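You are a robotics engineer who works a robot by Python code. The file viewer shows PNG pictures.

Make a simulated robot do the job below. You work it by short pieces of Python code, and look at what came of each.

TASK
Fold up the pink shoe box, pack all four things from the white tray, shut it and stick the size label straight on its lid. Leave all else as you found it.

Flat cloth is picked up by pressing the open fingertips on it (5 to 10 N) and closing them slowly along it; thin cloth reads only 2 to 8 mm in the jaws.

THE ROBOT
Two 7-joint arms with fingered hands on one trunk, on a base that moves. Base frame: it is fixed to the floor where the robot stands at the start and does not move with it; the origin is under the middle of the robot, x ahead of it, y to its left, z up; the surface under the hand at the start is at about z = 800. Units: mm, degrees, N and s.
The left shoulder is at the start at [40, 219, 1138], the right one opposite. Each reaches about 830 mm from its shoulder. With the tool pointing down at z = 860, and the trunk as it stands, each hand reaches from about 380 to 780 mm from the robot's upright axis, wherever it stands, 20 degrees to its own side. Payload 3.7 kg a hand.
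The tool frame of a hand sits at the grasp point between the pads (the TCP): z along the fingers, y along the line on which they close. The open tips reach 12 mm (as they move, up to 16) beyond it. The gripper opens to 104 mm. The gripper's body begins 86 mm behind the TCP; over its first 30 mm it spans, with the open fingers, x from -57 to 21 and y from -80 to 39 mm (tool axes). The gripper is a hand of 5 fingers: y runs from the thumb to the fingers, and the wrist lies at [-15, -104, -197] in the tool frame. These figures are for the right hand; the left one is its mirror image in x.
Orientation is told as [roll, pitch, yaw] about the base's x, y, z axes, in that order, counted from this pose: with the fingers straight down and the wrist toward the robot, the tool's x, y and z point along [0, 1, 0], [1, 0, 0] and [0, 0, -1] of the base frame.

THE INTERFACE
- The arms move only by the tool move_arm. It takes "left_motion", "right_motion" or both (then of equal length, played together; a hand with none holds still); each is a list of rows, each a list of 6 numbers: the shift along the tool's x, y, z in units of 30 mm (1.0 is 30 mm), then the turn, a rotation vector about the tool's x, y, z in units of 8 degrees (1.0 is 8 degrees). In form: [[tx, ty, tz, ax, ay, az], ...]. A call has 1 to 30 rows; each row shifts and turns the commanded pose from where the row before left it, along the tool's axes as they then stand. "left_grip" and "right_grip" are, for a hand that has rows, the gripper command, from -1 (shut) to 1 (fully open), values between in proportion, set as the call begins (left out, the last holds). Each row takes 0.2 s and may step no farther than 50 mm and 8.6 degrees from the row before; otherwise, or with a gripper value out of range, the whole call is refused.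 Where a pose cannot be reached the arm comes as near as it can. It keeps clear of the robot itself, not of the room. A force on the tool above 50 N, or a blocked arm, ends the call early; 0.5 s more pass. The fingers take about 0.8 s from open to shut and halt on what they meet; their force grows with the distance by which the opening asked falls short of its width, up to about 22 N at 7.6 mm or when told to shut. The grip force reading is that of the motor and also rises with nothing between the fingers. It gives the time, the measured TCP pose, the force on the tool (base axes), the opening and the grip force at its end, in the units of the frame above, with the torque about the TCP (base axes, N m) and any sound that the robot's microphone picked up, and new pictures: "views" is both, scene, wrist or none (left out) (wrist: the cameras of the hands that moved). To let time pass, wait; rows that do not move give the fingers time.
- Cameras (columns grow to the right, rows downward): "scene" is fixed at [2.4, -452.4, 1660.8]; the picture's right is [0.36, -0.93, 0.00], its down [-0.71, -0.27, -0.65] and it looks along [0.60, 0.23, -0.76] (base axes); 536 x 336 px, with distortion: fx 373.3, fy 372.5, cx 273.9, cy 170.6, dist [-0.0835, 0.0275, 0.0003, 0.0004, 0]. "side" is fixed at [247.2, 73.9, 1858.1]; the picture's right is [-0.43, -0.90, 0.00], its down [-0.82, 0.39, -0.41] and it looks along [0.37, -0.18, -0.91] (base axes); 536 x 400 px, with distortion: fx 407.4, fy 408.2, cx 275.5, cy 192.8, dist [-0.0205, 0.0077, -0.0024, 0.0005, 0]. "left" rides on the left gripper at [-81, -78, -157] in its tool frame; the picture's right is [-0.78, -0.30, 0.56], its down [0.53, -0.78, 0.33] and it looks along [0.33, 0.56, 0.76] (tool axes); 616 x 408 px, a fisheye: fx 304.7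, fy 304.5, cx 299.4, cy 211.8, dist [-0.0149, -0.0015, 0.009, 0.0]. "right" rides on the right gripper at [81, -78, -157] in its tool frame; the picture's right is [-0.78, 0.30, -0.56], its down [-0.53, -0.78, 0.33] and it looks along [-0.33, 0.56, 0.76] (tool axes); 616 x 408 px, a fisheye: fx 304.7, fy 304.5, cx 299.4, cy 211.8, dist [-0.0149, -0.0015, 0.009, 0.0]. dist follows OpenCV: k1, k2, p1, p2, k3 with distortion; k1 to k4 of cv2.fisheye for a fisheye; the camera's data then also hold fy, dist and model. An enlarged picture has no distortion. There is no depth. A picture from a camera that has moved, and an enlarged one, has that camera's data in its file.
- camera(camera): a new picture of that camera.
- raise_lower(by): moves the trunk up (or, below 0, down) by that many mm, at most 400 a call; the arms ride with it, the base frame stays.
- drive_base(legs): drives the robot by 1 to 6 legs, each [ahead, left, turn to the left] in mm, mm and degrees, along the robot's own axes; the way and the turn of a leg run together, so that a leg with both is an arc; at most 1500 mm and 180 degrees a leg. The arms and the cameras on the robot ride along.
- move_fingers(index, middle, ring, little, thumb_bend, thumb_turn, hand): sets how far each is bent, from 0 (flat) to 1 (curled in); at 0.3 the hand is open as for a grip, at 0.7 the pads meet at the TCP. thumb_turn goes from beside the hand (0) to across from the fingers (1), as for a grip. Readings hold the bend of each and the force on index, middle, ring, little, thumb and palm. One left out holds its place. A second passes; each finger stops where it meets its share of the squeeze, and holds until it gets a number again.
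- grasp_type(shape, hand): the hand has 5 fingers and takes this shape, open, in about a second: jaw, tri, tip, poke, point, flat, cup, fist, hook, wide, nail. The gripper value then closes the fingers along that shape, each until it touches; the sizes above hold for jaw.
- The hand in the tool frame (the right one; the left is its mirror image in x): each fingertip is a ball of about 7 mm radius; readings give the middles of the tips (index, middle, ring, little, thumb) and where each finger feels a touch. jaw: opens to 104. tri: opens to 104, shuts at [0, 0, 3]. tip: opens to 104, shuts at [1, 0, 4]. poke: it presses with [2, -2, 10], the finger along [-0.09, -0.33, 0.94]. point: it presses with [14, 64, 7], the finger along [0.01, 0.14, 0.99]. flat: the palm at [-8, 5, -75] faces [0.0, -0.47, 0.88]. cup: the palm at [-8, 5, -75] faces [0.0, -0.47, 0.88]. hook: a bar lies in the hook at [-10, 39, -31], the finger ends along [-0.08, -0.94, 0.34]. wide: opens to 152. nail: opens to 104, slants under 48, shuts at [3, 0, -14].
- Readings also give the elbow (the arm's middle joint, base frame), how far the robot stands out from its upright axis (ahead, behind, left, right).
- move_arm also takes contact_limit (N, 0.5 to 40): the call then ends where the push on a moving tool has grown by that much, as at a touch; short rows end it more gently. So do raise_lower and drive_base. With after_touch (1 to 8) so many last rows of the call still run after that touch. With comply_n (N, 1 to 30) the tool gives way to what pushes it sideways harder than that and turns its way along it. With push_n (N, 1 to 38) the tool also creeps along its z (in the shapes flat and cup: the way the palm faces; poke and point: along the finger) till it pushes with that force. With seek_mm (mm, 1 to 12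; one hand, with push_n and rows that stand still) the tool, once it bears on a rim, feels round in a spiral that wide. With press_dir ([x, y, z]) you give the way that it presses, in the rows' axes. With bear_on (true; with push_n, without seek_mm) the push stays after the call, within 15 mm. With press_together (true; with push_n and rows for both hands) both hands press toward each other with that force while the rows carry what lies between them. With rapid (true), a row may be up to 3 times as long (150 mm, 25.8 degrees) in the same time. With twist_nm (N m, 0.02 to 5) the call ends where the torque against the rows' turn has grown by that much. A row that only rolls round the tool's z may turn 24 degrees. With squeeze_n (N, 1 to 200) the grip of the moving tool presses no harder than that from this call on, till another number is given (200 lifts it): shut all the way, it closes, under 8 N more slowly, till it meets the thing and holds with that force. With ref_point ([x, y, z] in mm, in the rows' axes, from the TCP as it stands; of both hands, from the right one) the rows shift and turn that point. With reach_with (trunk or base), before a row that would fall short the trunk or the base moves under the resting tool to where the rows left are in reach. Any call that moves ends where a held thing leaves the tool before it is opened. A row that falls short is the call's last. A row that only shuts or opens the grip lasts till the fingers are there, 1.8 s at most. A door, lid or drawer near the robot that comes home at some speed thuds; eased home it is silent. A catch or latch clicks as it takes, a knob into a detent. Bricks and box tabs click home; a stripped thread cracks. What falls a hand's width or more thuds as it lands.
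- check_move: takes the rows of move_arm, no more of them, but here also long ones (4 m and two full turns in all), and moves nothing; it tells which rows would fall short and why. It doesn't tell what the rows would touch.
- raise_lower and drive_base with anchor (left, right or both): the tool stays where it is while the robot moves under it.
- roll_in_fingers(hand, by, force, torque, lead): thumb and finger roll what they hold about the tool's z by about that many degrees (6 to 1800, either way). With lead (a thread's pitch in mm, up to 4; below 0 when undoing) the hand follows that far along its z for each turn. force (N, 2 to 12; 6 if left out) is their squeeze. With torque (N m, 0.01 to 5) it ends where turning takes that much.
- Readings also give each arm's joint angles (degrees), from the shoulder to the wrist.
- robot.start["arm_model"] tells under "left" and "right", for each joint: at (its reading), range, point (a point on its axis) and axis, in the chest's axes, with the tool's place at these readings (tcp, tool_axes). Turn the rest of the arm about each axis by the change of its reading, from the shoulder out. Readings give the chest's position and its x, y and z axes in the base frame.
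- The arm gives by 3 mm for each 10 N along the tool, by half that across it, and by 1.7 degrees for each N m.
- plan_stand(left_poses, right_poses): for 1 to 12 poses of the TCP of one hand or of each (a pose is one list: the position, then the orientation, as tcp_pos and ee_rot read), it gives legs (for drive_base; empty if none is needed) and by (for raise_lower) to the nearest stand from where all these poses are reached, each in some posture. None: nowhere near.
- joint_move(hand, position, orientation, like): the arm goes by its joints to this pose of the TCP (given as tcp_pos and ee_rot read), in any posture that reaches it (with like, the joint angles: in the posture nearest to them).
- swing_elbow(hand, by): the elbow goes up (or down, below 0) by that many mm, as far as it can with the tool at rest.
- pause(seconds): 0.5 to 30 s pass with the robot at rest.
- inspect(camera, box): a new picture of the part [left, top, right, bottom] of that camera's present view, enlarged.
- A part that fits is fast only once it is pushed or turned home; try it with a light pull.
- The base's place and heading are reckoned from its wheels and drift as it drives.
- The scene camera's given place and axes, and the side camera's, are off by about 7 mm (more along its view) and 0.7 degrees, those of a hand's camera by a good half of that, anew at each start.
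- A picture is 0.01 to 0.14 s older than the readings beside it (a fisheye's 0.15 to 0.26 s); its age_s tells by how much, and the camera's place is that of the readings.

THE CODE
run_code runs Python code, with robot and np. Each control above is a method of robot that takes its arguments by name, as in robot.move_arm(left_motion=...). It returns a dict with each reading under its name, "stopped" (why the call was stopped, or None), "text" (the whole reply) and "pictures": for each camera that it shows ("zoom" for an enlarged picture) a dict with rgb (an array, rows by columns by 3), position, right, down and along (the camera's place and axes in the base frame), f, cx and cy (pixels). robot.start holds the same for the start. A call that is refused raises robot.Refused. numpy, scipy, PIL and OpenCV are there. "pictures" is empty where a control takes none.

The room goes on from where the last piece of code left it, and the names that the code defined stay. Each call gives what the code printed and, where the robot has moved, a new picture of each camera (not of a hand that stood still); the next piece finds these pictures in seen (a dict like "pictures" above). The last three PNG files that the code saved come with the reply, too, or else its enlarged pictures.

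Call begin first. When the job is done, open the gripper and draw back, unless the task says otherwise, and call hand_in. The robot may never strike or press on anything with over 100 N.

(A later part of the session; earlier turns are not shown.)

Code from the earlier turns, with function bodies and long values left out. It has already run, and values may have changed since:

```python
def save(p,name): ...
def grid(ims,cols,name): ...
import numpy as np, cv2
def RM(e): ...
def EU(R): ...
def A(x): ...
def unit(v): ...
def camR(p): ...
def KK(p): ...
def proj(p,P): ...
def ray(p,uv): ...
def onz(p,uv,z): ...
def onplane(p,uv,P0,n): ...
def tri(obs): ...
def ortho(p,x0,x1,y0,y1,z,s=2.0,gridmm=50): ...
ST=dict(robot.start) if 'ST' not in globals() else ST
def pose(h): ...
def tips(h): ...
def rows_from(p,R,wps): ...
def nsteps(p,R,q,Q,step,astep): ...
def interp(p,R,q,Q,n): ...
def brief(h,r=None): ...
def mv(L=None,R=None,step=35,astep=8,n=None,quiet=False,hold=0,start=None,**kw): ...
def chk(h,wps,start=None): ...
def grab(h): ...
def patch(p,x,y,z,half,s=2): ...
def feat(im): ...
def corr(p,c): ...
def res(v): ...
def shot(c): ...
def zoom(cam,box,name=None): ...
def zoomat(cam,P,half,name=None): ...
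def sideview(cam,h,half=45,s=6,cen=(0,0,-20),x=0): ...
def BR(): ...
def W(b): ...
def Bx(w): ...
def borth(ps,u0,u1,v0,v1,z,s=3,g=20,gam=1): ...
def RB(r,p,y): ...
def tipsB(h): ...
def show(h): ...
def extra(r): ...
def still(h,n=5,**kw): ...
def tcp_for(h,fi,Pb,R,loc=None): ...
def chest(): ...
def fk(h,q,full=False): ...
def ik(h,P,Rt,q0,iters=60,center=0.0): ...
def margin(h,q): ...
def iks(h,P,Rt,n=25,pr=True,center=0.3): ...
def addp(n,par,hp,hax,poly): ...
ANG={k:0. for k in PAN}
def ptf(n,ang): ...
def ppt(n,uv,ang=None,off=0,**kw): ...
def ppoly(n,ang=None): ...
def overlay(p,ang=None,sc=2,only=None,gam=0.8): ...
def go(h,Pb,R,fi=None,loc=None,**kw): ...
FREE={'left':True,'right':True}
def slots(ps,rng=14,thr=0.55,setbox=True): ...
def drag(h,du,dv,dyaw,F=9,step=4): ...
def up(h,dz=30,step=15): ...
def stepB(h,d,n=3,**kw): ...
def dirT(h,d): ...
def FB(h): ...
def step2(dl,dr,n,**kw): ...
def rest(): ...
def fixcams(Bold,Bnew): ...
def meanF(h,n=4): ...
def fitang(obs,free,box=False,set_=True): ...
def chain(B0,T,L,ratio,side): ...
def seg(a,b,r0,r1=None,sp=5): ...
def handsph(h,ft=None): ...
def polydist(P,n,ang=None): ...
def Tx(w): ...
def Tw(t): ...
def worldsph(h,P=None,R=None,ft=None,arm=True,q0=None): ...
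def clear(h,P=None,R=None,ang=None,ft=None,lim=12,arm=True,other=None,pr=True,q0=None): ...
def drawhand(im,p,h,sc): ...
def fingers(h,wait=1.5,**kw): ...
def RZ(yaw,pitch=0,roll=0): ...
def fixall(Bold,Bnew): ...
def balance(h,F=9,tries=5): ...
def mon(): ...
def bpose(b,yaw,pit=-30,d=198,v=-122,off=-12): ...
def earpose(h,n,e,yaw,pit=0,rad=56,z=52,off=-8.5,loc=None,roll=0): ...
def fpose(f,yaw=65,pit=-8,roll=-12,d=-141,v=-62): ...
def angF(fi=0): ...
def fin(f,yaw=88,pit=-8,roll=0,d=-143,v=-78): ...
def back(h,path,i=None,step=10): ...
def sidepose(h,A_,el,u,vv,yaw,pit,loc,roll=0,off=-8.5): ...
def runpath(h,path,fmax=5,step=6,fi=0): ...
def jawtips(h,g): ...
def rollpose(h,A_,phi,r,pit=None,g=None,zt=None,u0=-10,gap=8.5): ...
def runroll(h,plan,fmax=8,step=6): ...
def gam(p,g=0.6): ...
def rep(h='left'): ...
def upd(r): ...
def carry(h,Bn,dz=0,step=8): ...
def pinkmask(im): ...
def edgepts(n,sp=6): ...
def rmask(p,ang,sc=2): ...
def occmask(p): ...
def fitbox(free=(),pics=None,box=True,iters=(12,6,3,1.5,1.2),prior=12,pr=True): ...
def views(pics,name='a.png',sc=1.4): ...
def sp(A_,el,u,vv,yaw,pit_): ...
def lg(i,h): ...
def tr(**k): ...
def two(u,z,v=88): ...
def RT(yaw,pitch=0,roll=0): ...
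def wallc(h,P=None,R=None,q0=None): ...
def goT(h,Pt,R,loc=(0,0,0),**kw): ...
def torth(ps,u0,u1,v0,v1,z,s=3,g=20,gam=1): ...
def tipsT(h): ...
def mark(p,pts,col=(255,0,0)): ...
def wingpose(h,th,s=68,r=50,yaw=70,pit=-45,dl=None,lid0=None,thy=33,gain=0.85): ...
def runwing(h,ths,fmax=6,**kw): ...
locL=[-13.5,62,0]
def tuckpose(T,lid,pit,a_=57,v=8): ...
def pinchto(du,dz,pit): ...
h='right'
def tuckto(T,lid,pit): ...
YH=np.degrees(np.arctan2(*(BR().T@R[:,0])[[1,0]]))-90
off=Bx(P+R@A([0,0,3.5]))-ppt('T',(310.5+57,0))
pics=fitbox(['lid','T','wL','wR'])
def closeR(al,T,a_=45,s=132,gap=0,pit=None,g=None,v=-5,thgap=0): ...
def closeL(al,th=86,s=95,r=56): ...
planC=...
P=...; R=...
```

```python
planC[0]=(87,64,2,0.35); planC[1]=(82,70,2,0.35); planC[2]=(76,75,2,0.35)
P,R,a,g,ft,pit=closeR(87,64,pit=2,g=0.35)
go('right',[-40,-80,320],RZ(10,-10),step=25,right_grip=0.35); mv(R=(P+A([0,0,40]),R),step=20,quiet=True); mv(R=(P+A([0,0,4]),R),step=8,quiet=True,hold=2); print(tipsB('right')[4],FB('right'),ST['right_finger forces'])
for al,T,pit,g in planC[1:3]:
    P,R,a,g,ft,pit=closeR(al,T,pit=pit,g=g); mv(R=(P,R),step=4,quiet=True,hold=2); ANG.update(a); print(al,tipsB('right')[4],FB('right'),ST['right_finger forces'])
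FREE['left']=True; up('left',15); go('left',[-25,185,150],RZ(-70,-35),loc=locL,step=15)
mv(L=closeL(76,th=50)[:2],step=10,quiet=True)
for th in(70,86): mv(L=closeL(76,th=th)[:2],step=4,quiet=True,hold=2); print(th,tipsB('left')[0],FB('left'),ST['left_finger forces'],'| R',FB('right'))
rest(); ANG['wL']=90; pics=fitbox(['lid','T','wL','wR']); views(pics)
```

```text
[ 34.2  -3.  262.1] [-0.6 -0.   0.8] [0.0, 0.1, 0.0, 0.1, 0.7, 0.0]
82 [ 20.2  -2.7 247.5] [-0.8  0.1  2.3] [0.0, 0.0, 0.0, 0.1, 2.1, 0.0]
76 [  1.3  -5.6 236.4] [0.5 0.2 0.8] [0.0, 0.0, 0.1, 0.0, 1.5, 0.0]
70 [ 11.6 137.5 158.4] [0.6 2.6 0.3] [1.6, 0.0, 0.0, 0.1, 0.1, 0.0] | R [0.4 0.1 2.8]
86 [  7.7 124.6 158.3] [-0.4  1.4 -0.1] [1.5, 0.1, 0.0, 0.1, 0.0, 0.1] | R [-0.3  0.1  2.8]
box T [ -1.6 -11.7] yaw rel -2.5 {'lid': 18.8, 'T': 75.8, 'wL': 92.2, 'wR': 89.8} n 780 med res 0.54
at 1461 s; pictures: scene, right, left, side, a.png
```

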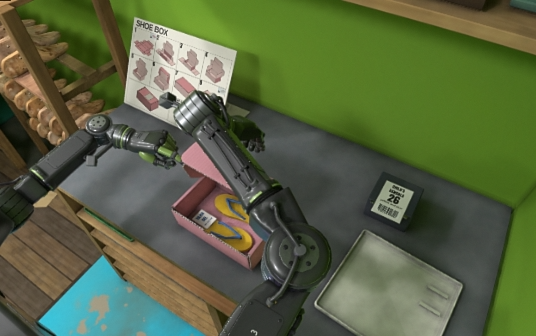

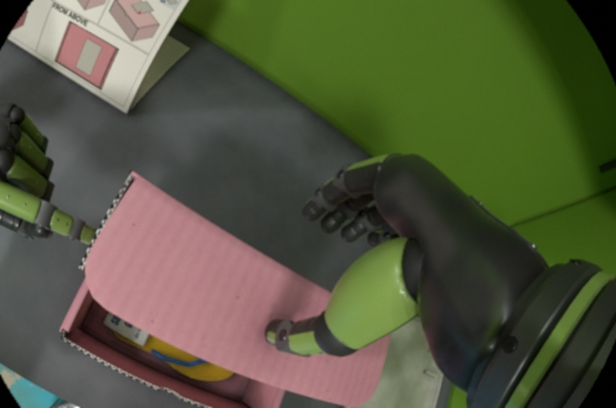

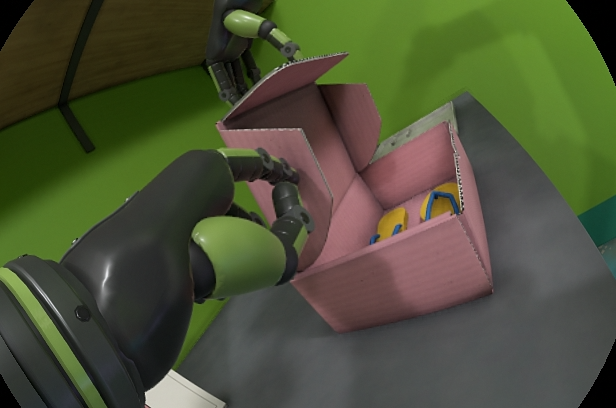

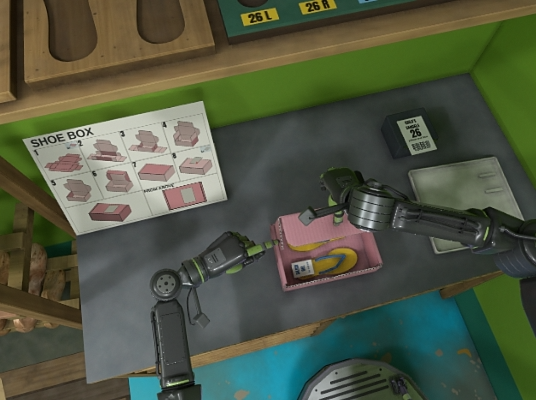

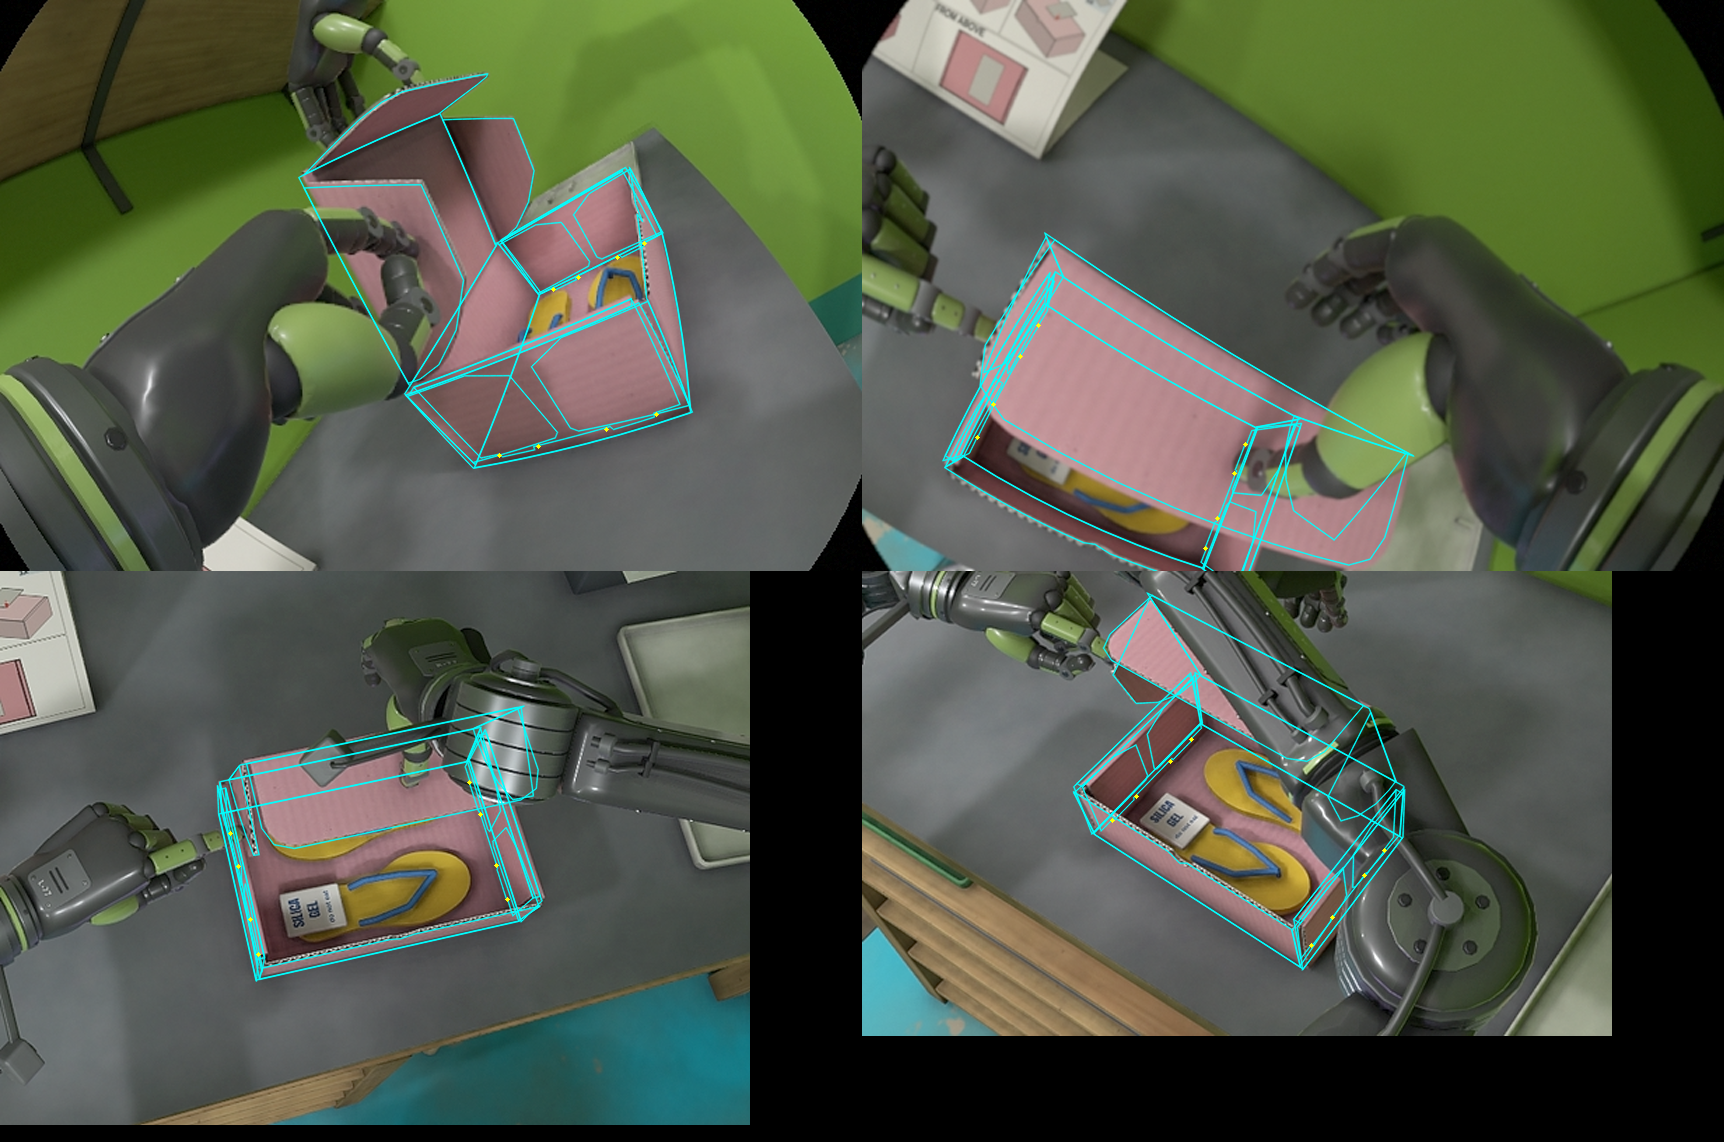

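```python
def both(al,T,pit,g):
    P,R,a,g,ft,pit=closeR(al,T,pit=pit,g=g); PL,RL,_,_=closeL(al)
    r=mv(R=(P,R),L=(PL,RL),right_grip=g,step=4,quiet=True,hold=2); ANG['lid']=a['lid']; ANG['T']=T
    print(al,tipsB('right')[4],FB('right'),ST['right_finger forces'][4],'| L',tipsB('left')[0],FB('left'),ST['left_finger forces'][0],ST['left_finger forces'][4]); return ST['right_finger forces'][4]
for s_ in [(69,78,2,0.35),(63,79,-2,0.35),(58,79,-4,0.35),(53,79,-6,0.35)]:
    if both(*s_)>5: break
rest(); pics=fitbox(['lid','T','wL','wR']); views(pics)
```

```text
69 [-17.2  -6.6 225. ] [ 0.7 -1.2  2.3] 1.8 | L [ -3.6 125.  149.7] [0.2 1.2 0.6] 1.3 0.0
63 [-32.8  -4.9 210.1] [-1.2 -1.4  2.9] 2.8 | L [ -9.7 124.9 139.1] [-0.2  0.8  0.6] 1.2 0.1
58 [-43.2  -4.6 201. ] [-0.2  0.7  2.6] 2.7 | L [-15.5 122.2 129.2] [-0.4  0.2 -0.5] 0.7 0.0
53 [-53.8  -5.7 191.8] [-1.3  1.   1.5] 2.0 | L [-17.  124.1 122.3] [ 0.9 -0.3 -0.4] 0.0 0.0
box T [ -2.5 -11.8] yaw rel -2.7 {'lid': 42.7, 'T': 73.0, 'wL': 97.6, 'wR': 92.0} n 727 med res 1.44
at 1468 s; pictures: scene, right, left, side, a.png
```

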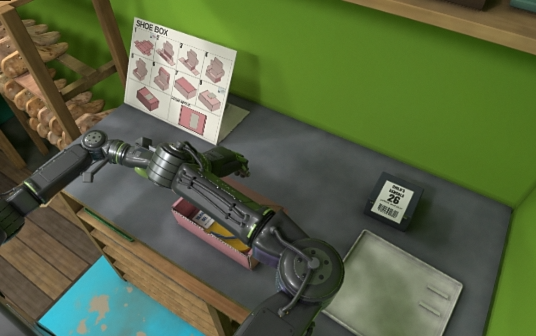

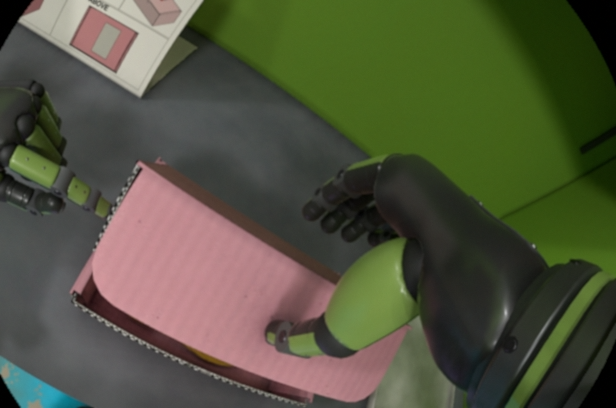

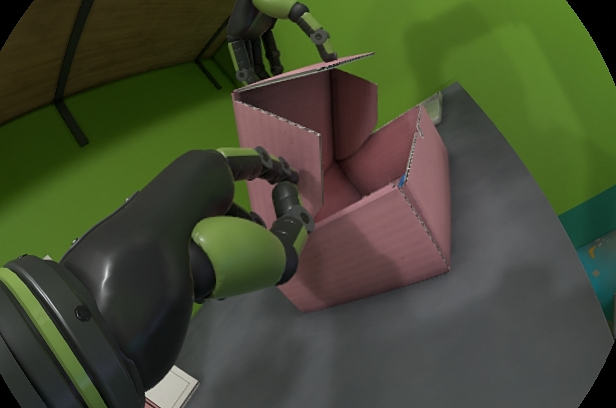

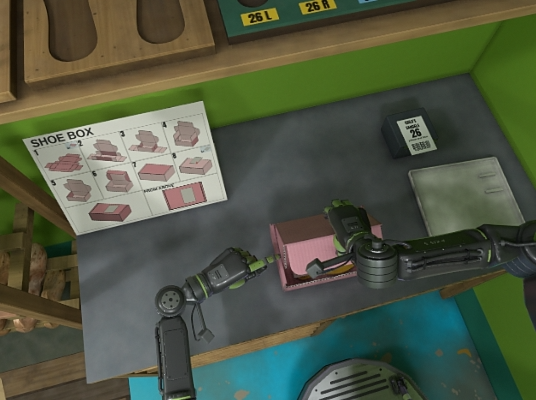

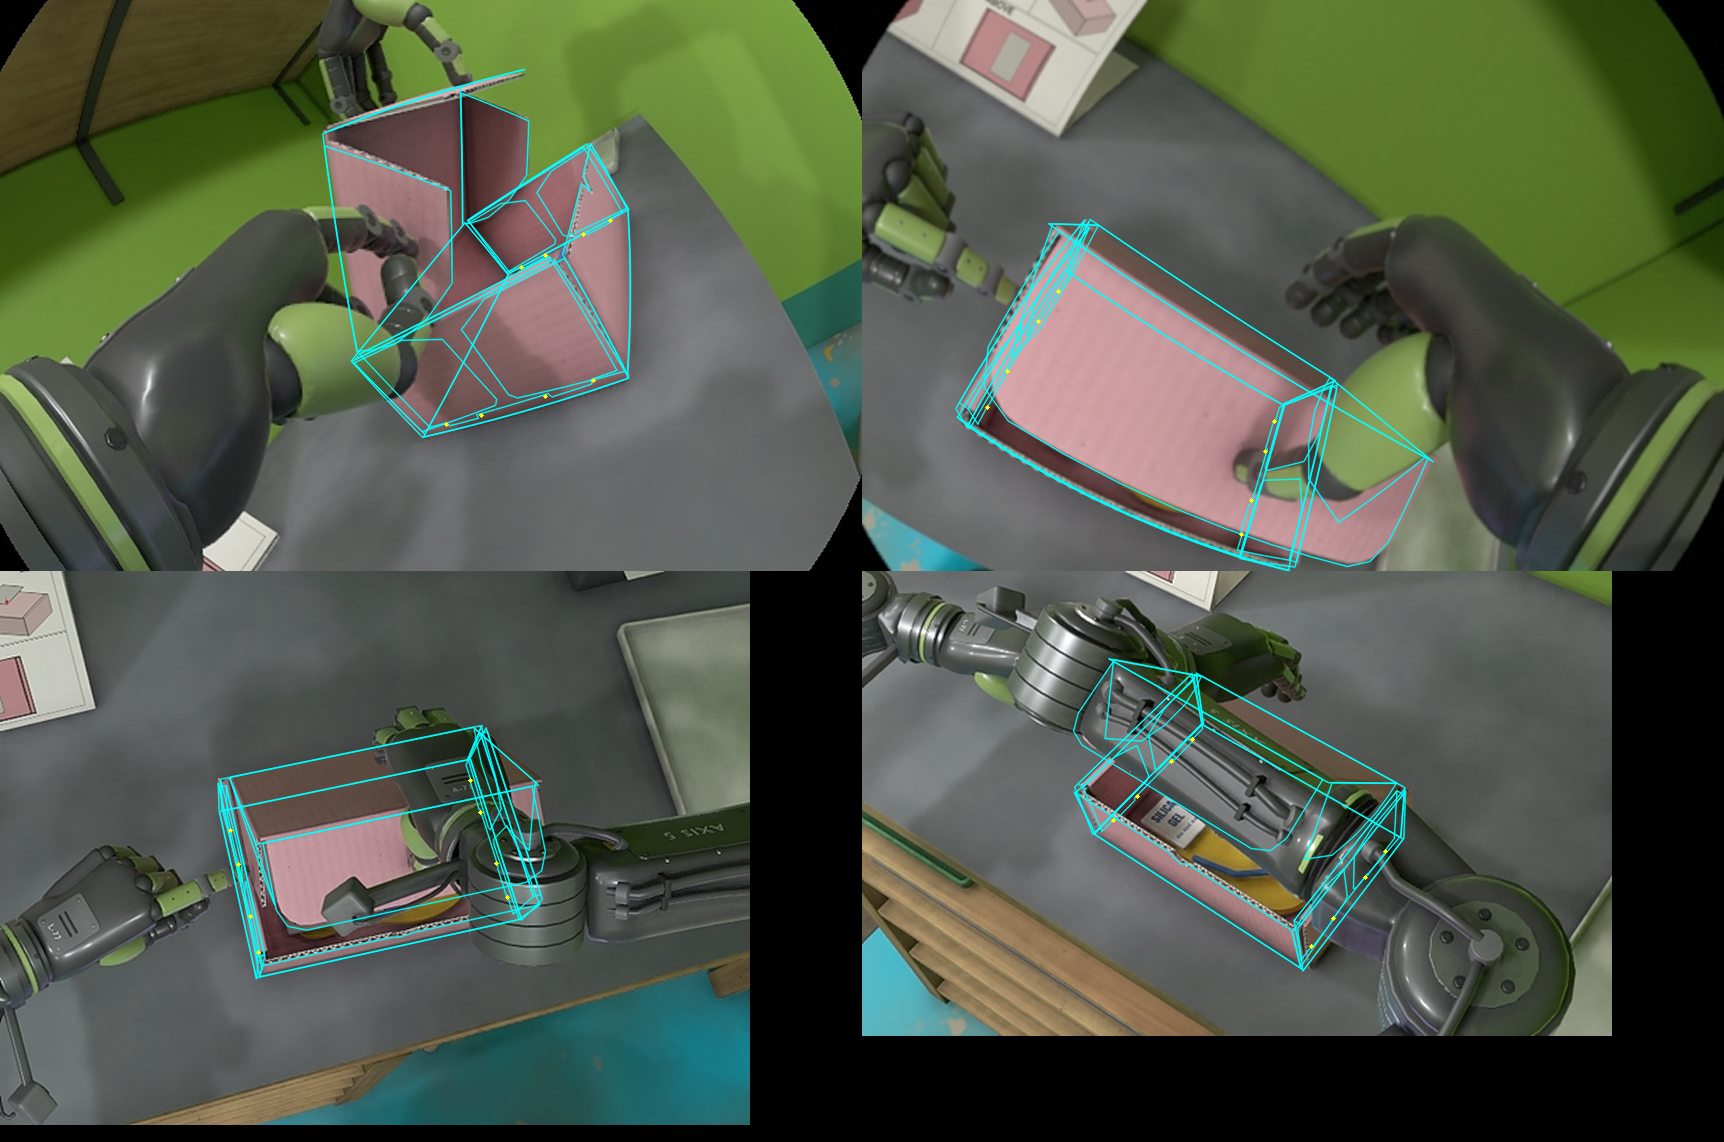

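```python
h='left'; ANG['wL']=90; ANG['wR']=90
go(h,[-25,150,122],RZ(-70,-40),loc=locL,step=8); rest()
l=zoomat('left',W([30,115,90]),75); l2=zoomat('left',W([30,-115,90]),75); s_=zoomat('side',W([0,0,90]),160)
grid([gam(l['rgb']),gam(l2['rgb']),gam(s_['rgb'])],3,'a.png')
R=RZ(-75,-22); oth,_=worldsph('right'); clear(h,tcp_for(h,0,[-20,123,87],R,locL),R,other=oth,lim=20)
go(h,[-20,128,105],R,loc=locL,step=8); go(h,[-20,123,94],R,loc=locL,step=5)
r=stepB(h,[0,0,-12],9,contact_limit=2); print(tipsB(h)[0],FB(h),ST['left_touch'][0])
still(h,5,push_n=11,bear_on=True,press_dir=dirT(h,[0,0,-1])); print(tipsB(h)[0],FB(h),ST['left_finger forces'],ST['left_touch'][0],FB('right'))
```

```text
IK e=0.000 m=35 j4=72  index/sL -1 index/SL -1 index/iL 1 index/wL 3 index/eFL 7
STOPPED: stopped in row 8 (left hand): the force on the tool changed by as much as was asked; the commanded pose now lies on the row's line, as far along as th
[-19.  122.   85.5] [0.5 0.5 2. ] [-15.0, 62.5, 6.2]
[-19.4 122.4  84.9] [-1.3  3.3  7.8] [8.4, 0.0, 0.0, 0.1, 0.0, 0.0] [-14.9, 64.9, 3.4] [-1.6  0.4  1.8]
at 1476 s; pictures: scene, left, side, a.png
```

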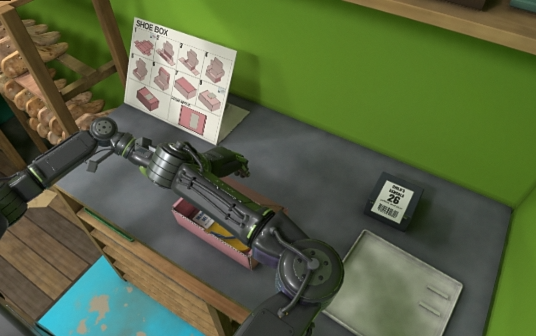

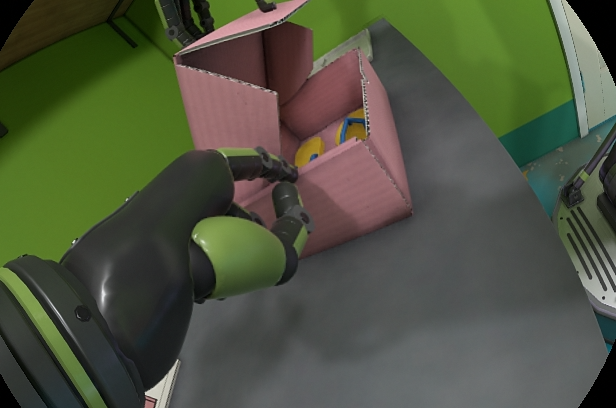

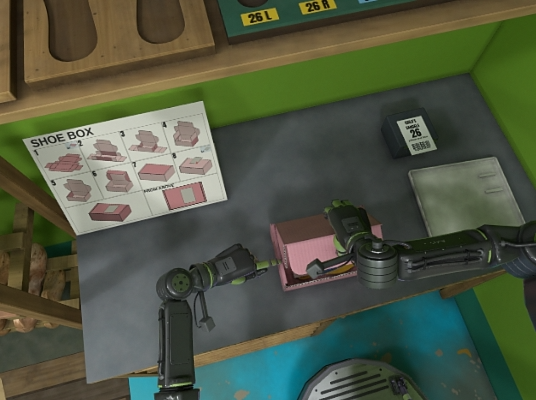

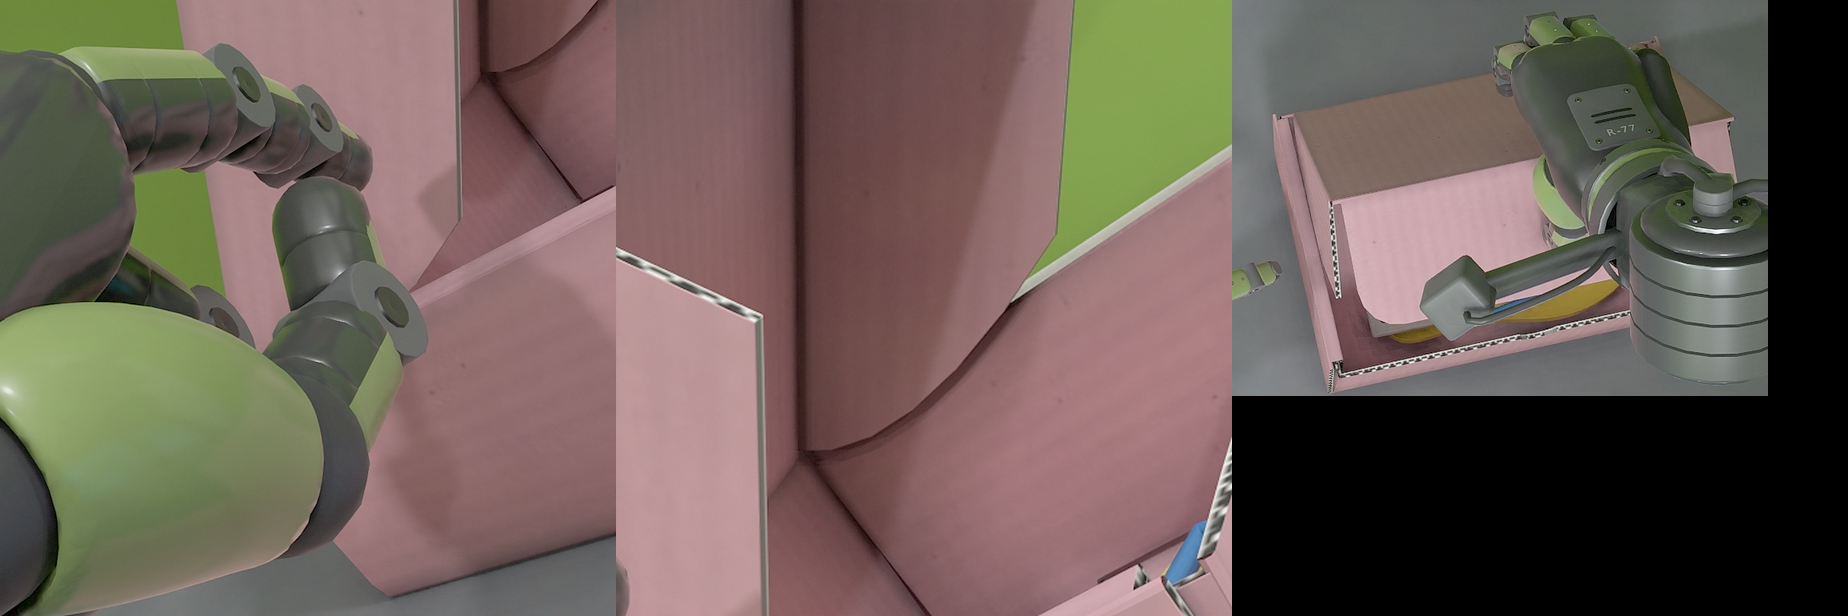

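```python
h='right'
def cR(al,T,**kw):
    P,R,a,g,ft,pit=closeR(al,T,**kw); r=mv(R=(P,R),right_grip=g,step=3,astep=3,quiet=True,hold=2); ANG['lid']=a['lid']; ANG['T']=T
    t=tipsB('right'); print(al,T,'th',t[4][[0,2]],'mid',t[1][[0,2]],FB('right'),ST['right_finger forces'],'| L',FB('left')); return np.linalg.norm(FB('right'))
for al,T,kw in [(48,77,dict(pit=-8,g=0.25)),(44,77,dict(pit=-10,g=0.1)),(42,78,{}),(39,83,{}),(36,88,{}),(32,94,{})]:
    if cR(al,T,**kw)>7: break
rest(); pics=fitbox(['lid','T','F']); views(pics); print('tip',ppt('T',(382,0)),'wall top',ppt('F',(-156.5,50)))
```

```text
48 77 th [-64.4 178. ] mid [ 15.6 187.9] [-1.1 -0.2  2.5] [0.1, 0.0, 0.0, 0.0, 1.7, 0.0] | L [-0.8  0.8 11.5]
44 77 th [-72.6 167.3] mid [  1.7 179.2] [-2.2  1.1  1.4] [0.0, 0.0, 0.0, 0.1, 2.2, 0.1] | L [-1.4  1.  12. ]
42 78 th [-73.7 162.1] mid [ -7.1 172.4] [-1.3  0.8  2. ] [0.0, 0.0, 0.0, 0.0, 2.4, 0.1] | L [-0.   0.6 11.3]
39 83 th [-77.2 149.2] mid [-14.  168.4] [-1.7 -0.4  0.6] [0.1, 0.0, 0.0, 0.1, 2.5, 0.1] | L [-1.6  1.  11. ]
36 88 th [-77.1 136.7] mid [-19.6 162.1] [-1.4  0.9  1.9] [0.1, 0.0, 0.0, 0.0, 3.3, 0.1] | L [ 1.1  0.4 10.9]
32 94 th [-77.6 124.7] mid [-24.8 157.9] [-2.5 -0.8  1.7] [0.1, 0.0, 0.0, 0.0, 3.3, 0.0] | L [-0.1  1.  10. ]
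box T [  2.8 -12.7] yaw rel -0.3 {'lid': 66.3, 'T': 79.7, 'F': 85.8} n 843 med res 0.49
tip [-97.1   0.   91.3] wall top [-84.7  50.   78.7]
at 1487 s; pictures: scene, right, side, a.png
```

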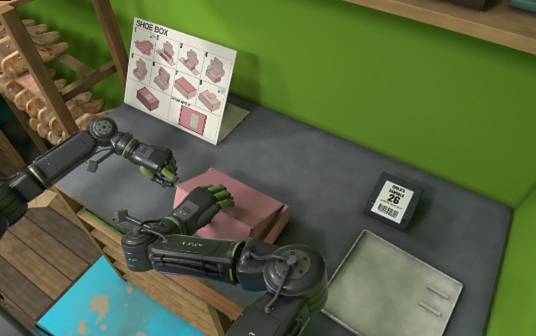

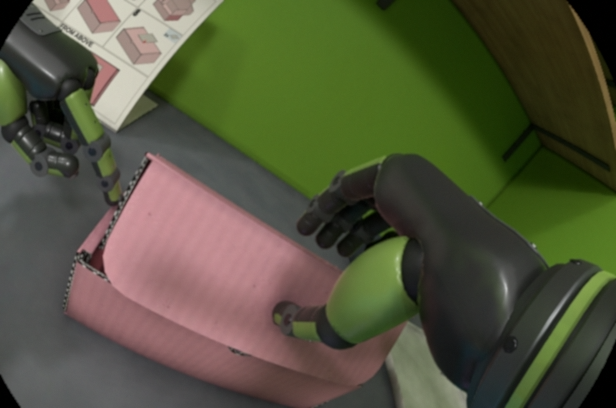

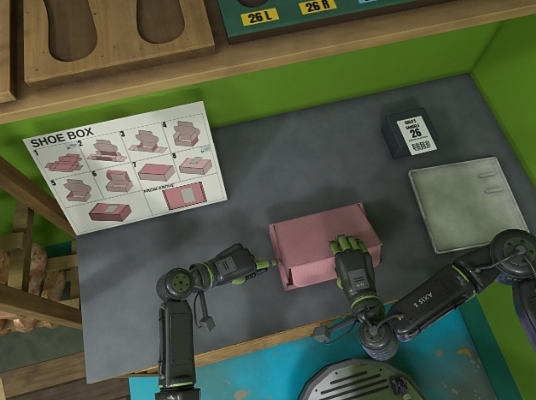

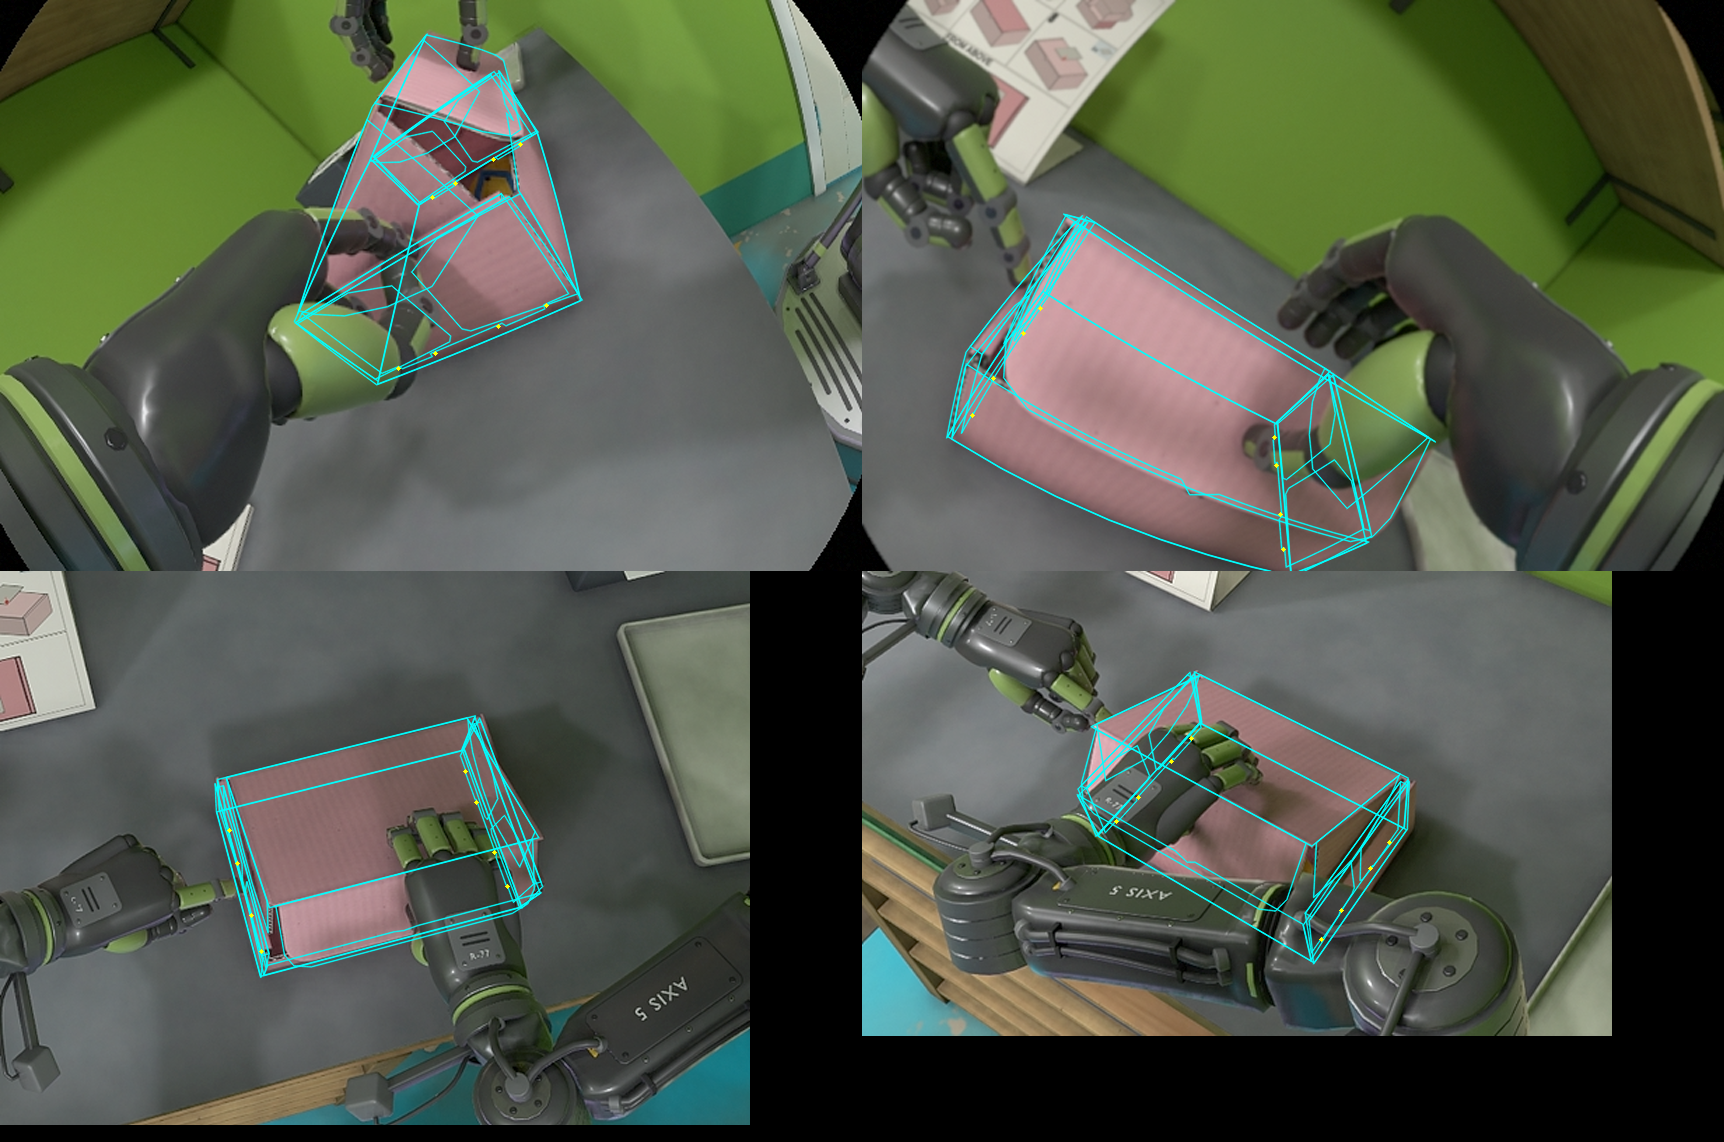

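```python
P,R,a,g,ft,pit=closeR(29,97,a_=56,v=60); clear('right',P,R,a,ft=ft,lim=14,other=worldsph('left')[0])
cR(30,76,a_=42); cR(30,68,a_=48,thgap=3); cR(30,66,a_=56,thgap=8)
cR(30,66,a_=56,thgap=8,v=60)
still('left',5,push_n=16,bear_on=True,press_dir=dirT('left',[0,0,-1])); print(FB('left'),tipsB('left')[0])
rest(); ANG['T']=68; pics=fitbox(['lid','T','F']); views(pics); print('tip',ppt('T',(382,0)),'wall top',ppt('F',(-156.5,50)))
```

```text
IK e=0.000 m=17 j4=100  thumb/T -0 middle/lid -0 index/lid -0 ring/lid 2 little/lid 7 little/T 9 ring/T 14
30 76 th [-83.  129.7] mid [-27.2 149.8] [-1.7  0.4  1.6] [0.1, 0.1, 0.1, 0.0, 1.9, 0.0] | L [ 0.1  1.4 10.1]
30 68 th [-94.8 134.9] mid [-27.5 151.9] [-0.8  0.6  1.4] [0.0, 0.1, 0.0, 0.0, 0.8, 0.0] | L [ 0.7  1.3 10.2]
30 66 th [-104.9  136.3] mid [-26.8 151.2] [0.3 1.5 1.4] [0.4, 1.0, 0.0, 0.0, 0.1, 0.1] | L [-0.3  2.   9.8]
30 66 th [-103.8  137.6] mid [-26.4 152. ] [ 0.6 -0.6  0.3] [0.2, 1.1, 0.1, 0.0, 0.0, 0.0] | L [ 0.4  1.5 11. ]
[-0.7  4.5 14.2] [-18.7 123.6  83.2]
box T [  2.7 -12.8] yaw rel -0.4 {'lid': 63.3, 'T': 55.1, 'F': 87.1} n 743 med res 0.58
tip [-114.9    0.   124.6] wall top [-82.9  50.   78.8]
at 1499 s; pictures: scene, right, side, a.png
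```

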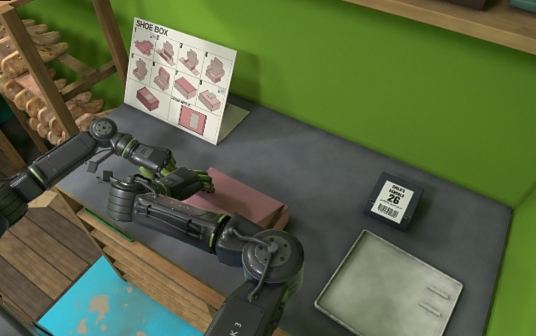

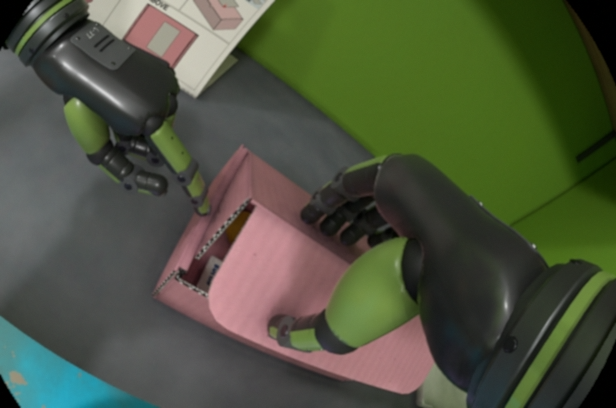

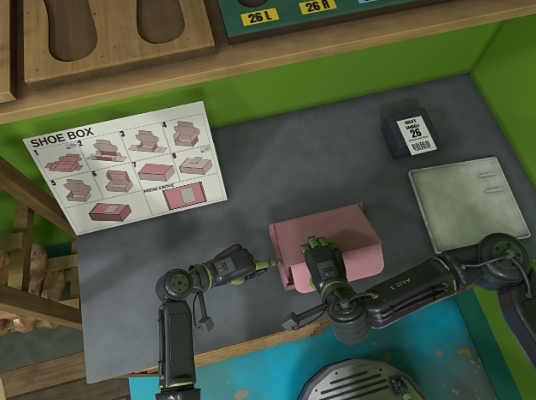

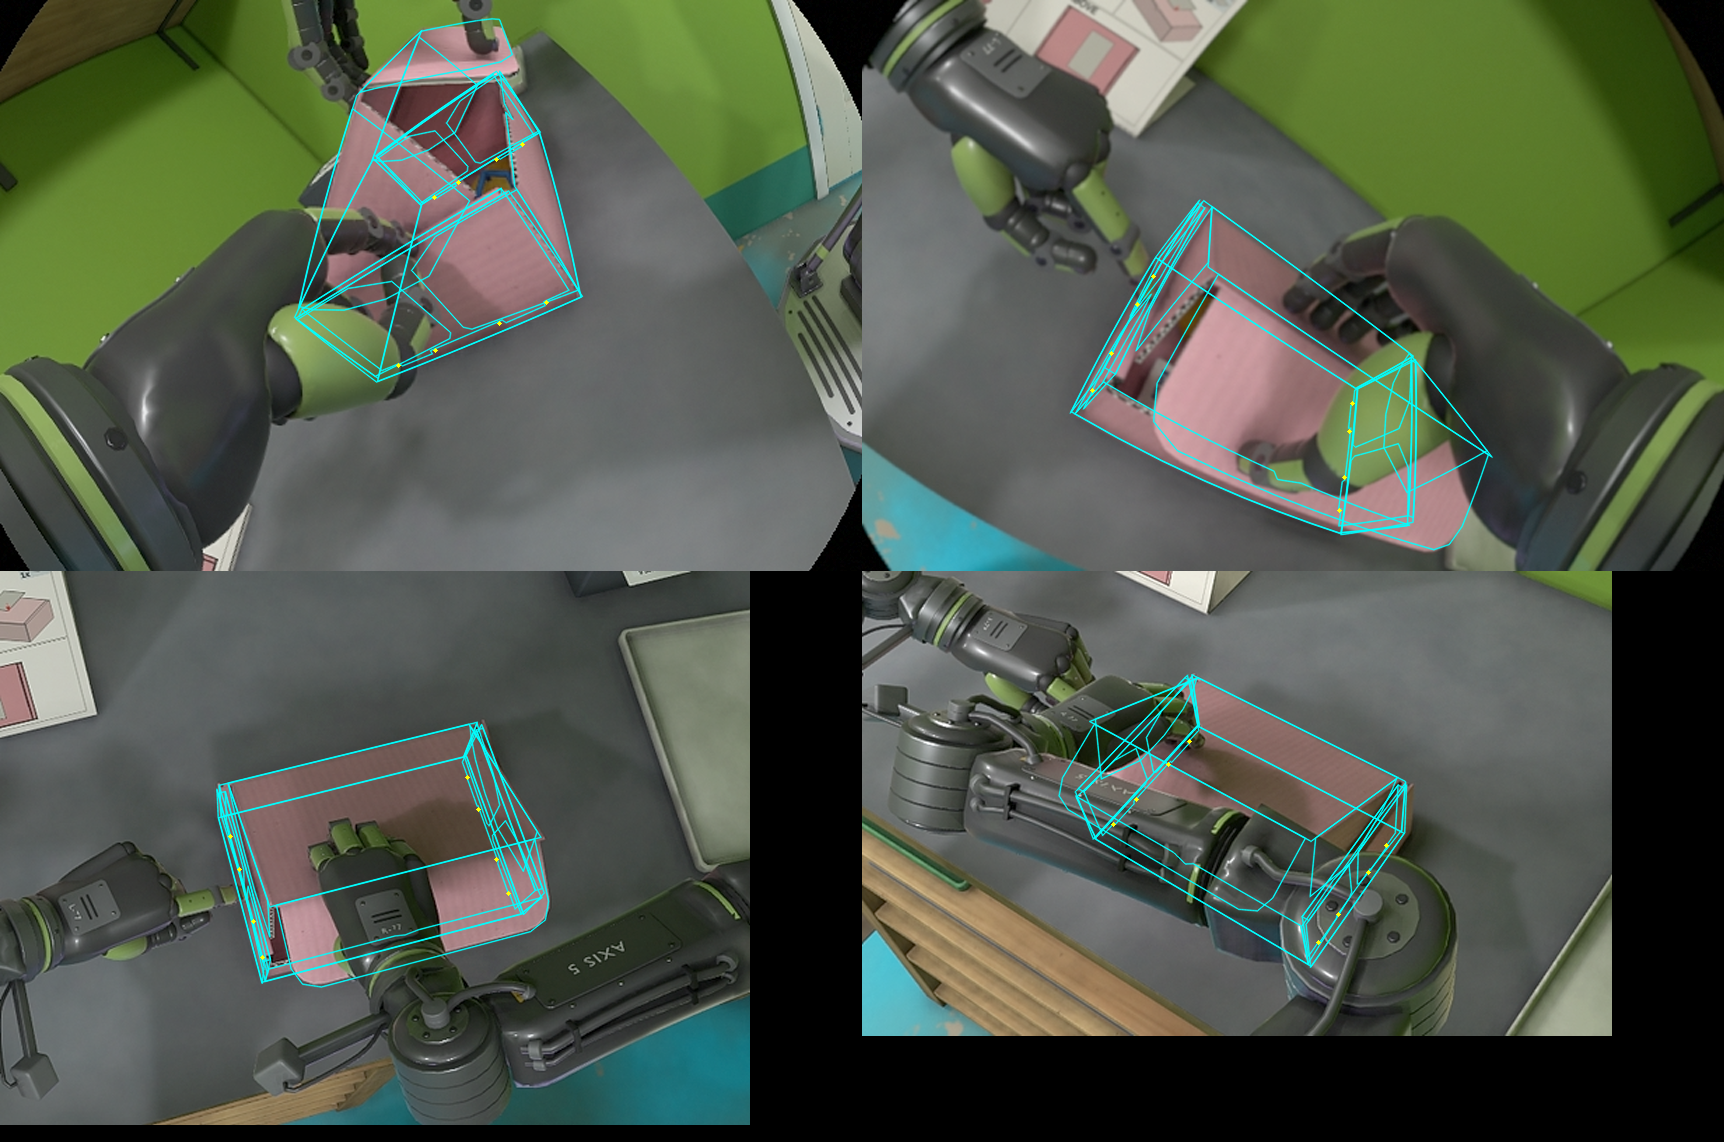

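```python
for al,T in [(33,60),(36,72),(36,82),(36,90),(35,97)]:
    if cR(al,T,a_=57,v=60)>7.5: break
rest(); ANG['T']=92; ANG['lid']=60; pics=fitbox(['lid','T','F']); views(pics); print('tip',ppt('T',(382,0)),'wall top',ppt('F',(-156.5,50)),'thumb',tipsB('right')[4])
```

```text
33 60 th [-101.6  143.1] mid [-25.  156.3] [-0.5  0.   0.3] [0.2, 0.2, 0.0, 0.1, 0.0, 0.0] | L [ 0.4  3.1 16.4]
36 72 th [-92.2 143.2] mid [-18.1 164.1] [-1.7  0.3 -0.2] [0.0, 0.1, 0.1, 0.0, 1.4, 0.0] | L [-0.1  3.2 17.5]
36 82 th [-89.5 133.6] mid [-20.3 161.4] [-1.1 -0.3  0.5] [0.1, 0.0, 0.0, 0.0, 2.3, 0.0] | L [-0.1  2.4 17.1]
36 90 th [-83.4 127.5] mid [-17.8 163.4] [-2.3 -1.1  1.2] [0.0, 0.1, 0.0, 0.1, 2.3, 0.1] | L [ 0.2  1.2 15.3]
35 97 th [-78.1 119.6] mid [-19.1 160.4] [-3.3 -0.1  1.8] [0.0, 0.0, 0.0, 0.1, 3.0, 0.0] | L [-0.5  1.2 16.4]
box T [  2.8 -13.4] yaw rel 0.2 {'lid': 64.4, 'T': 90.2, 'F': 86.0} n 748 med res 0.64
tip [-85.7   0.   89.8] wall top [-84.4  50.   78.7] thumb [-78.   62.8 119.4]
at 1506 s; pictures: scene, right, left, side, a.png
```

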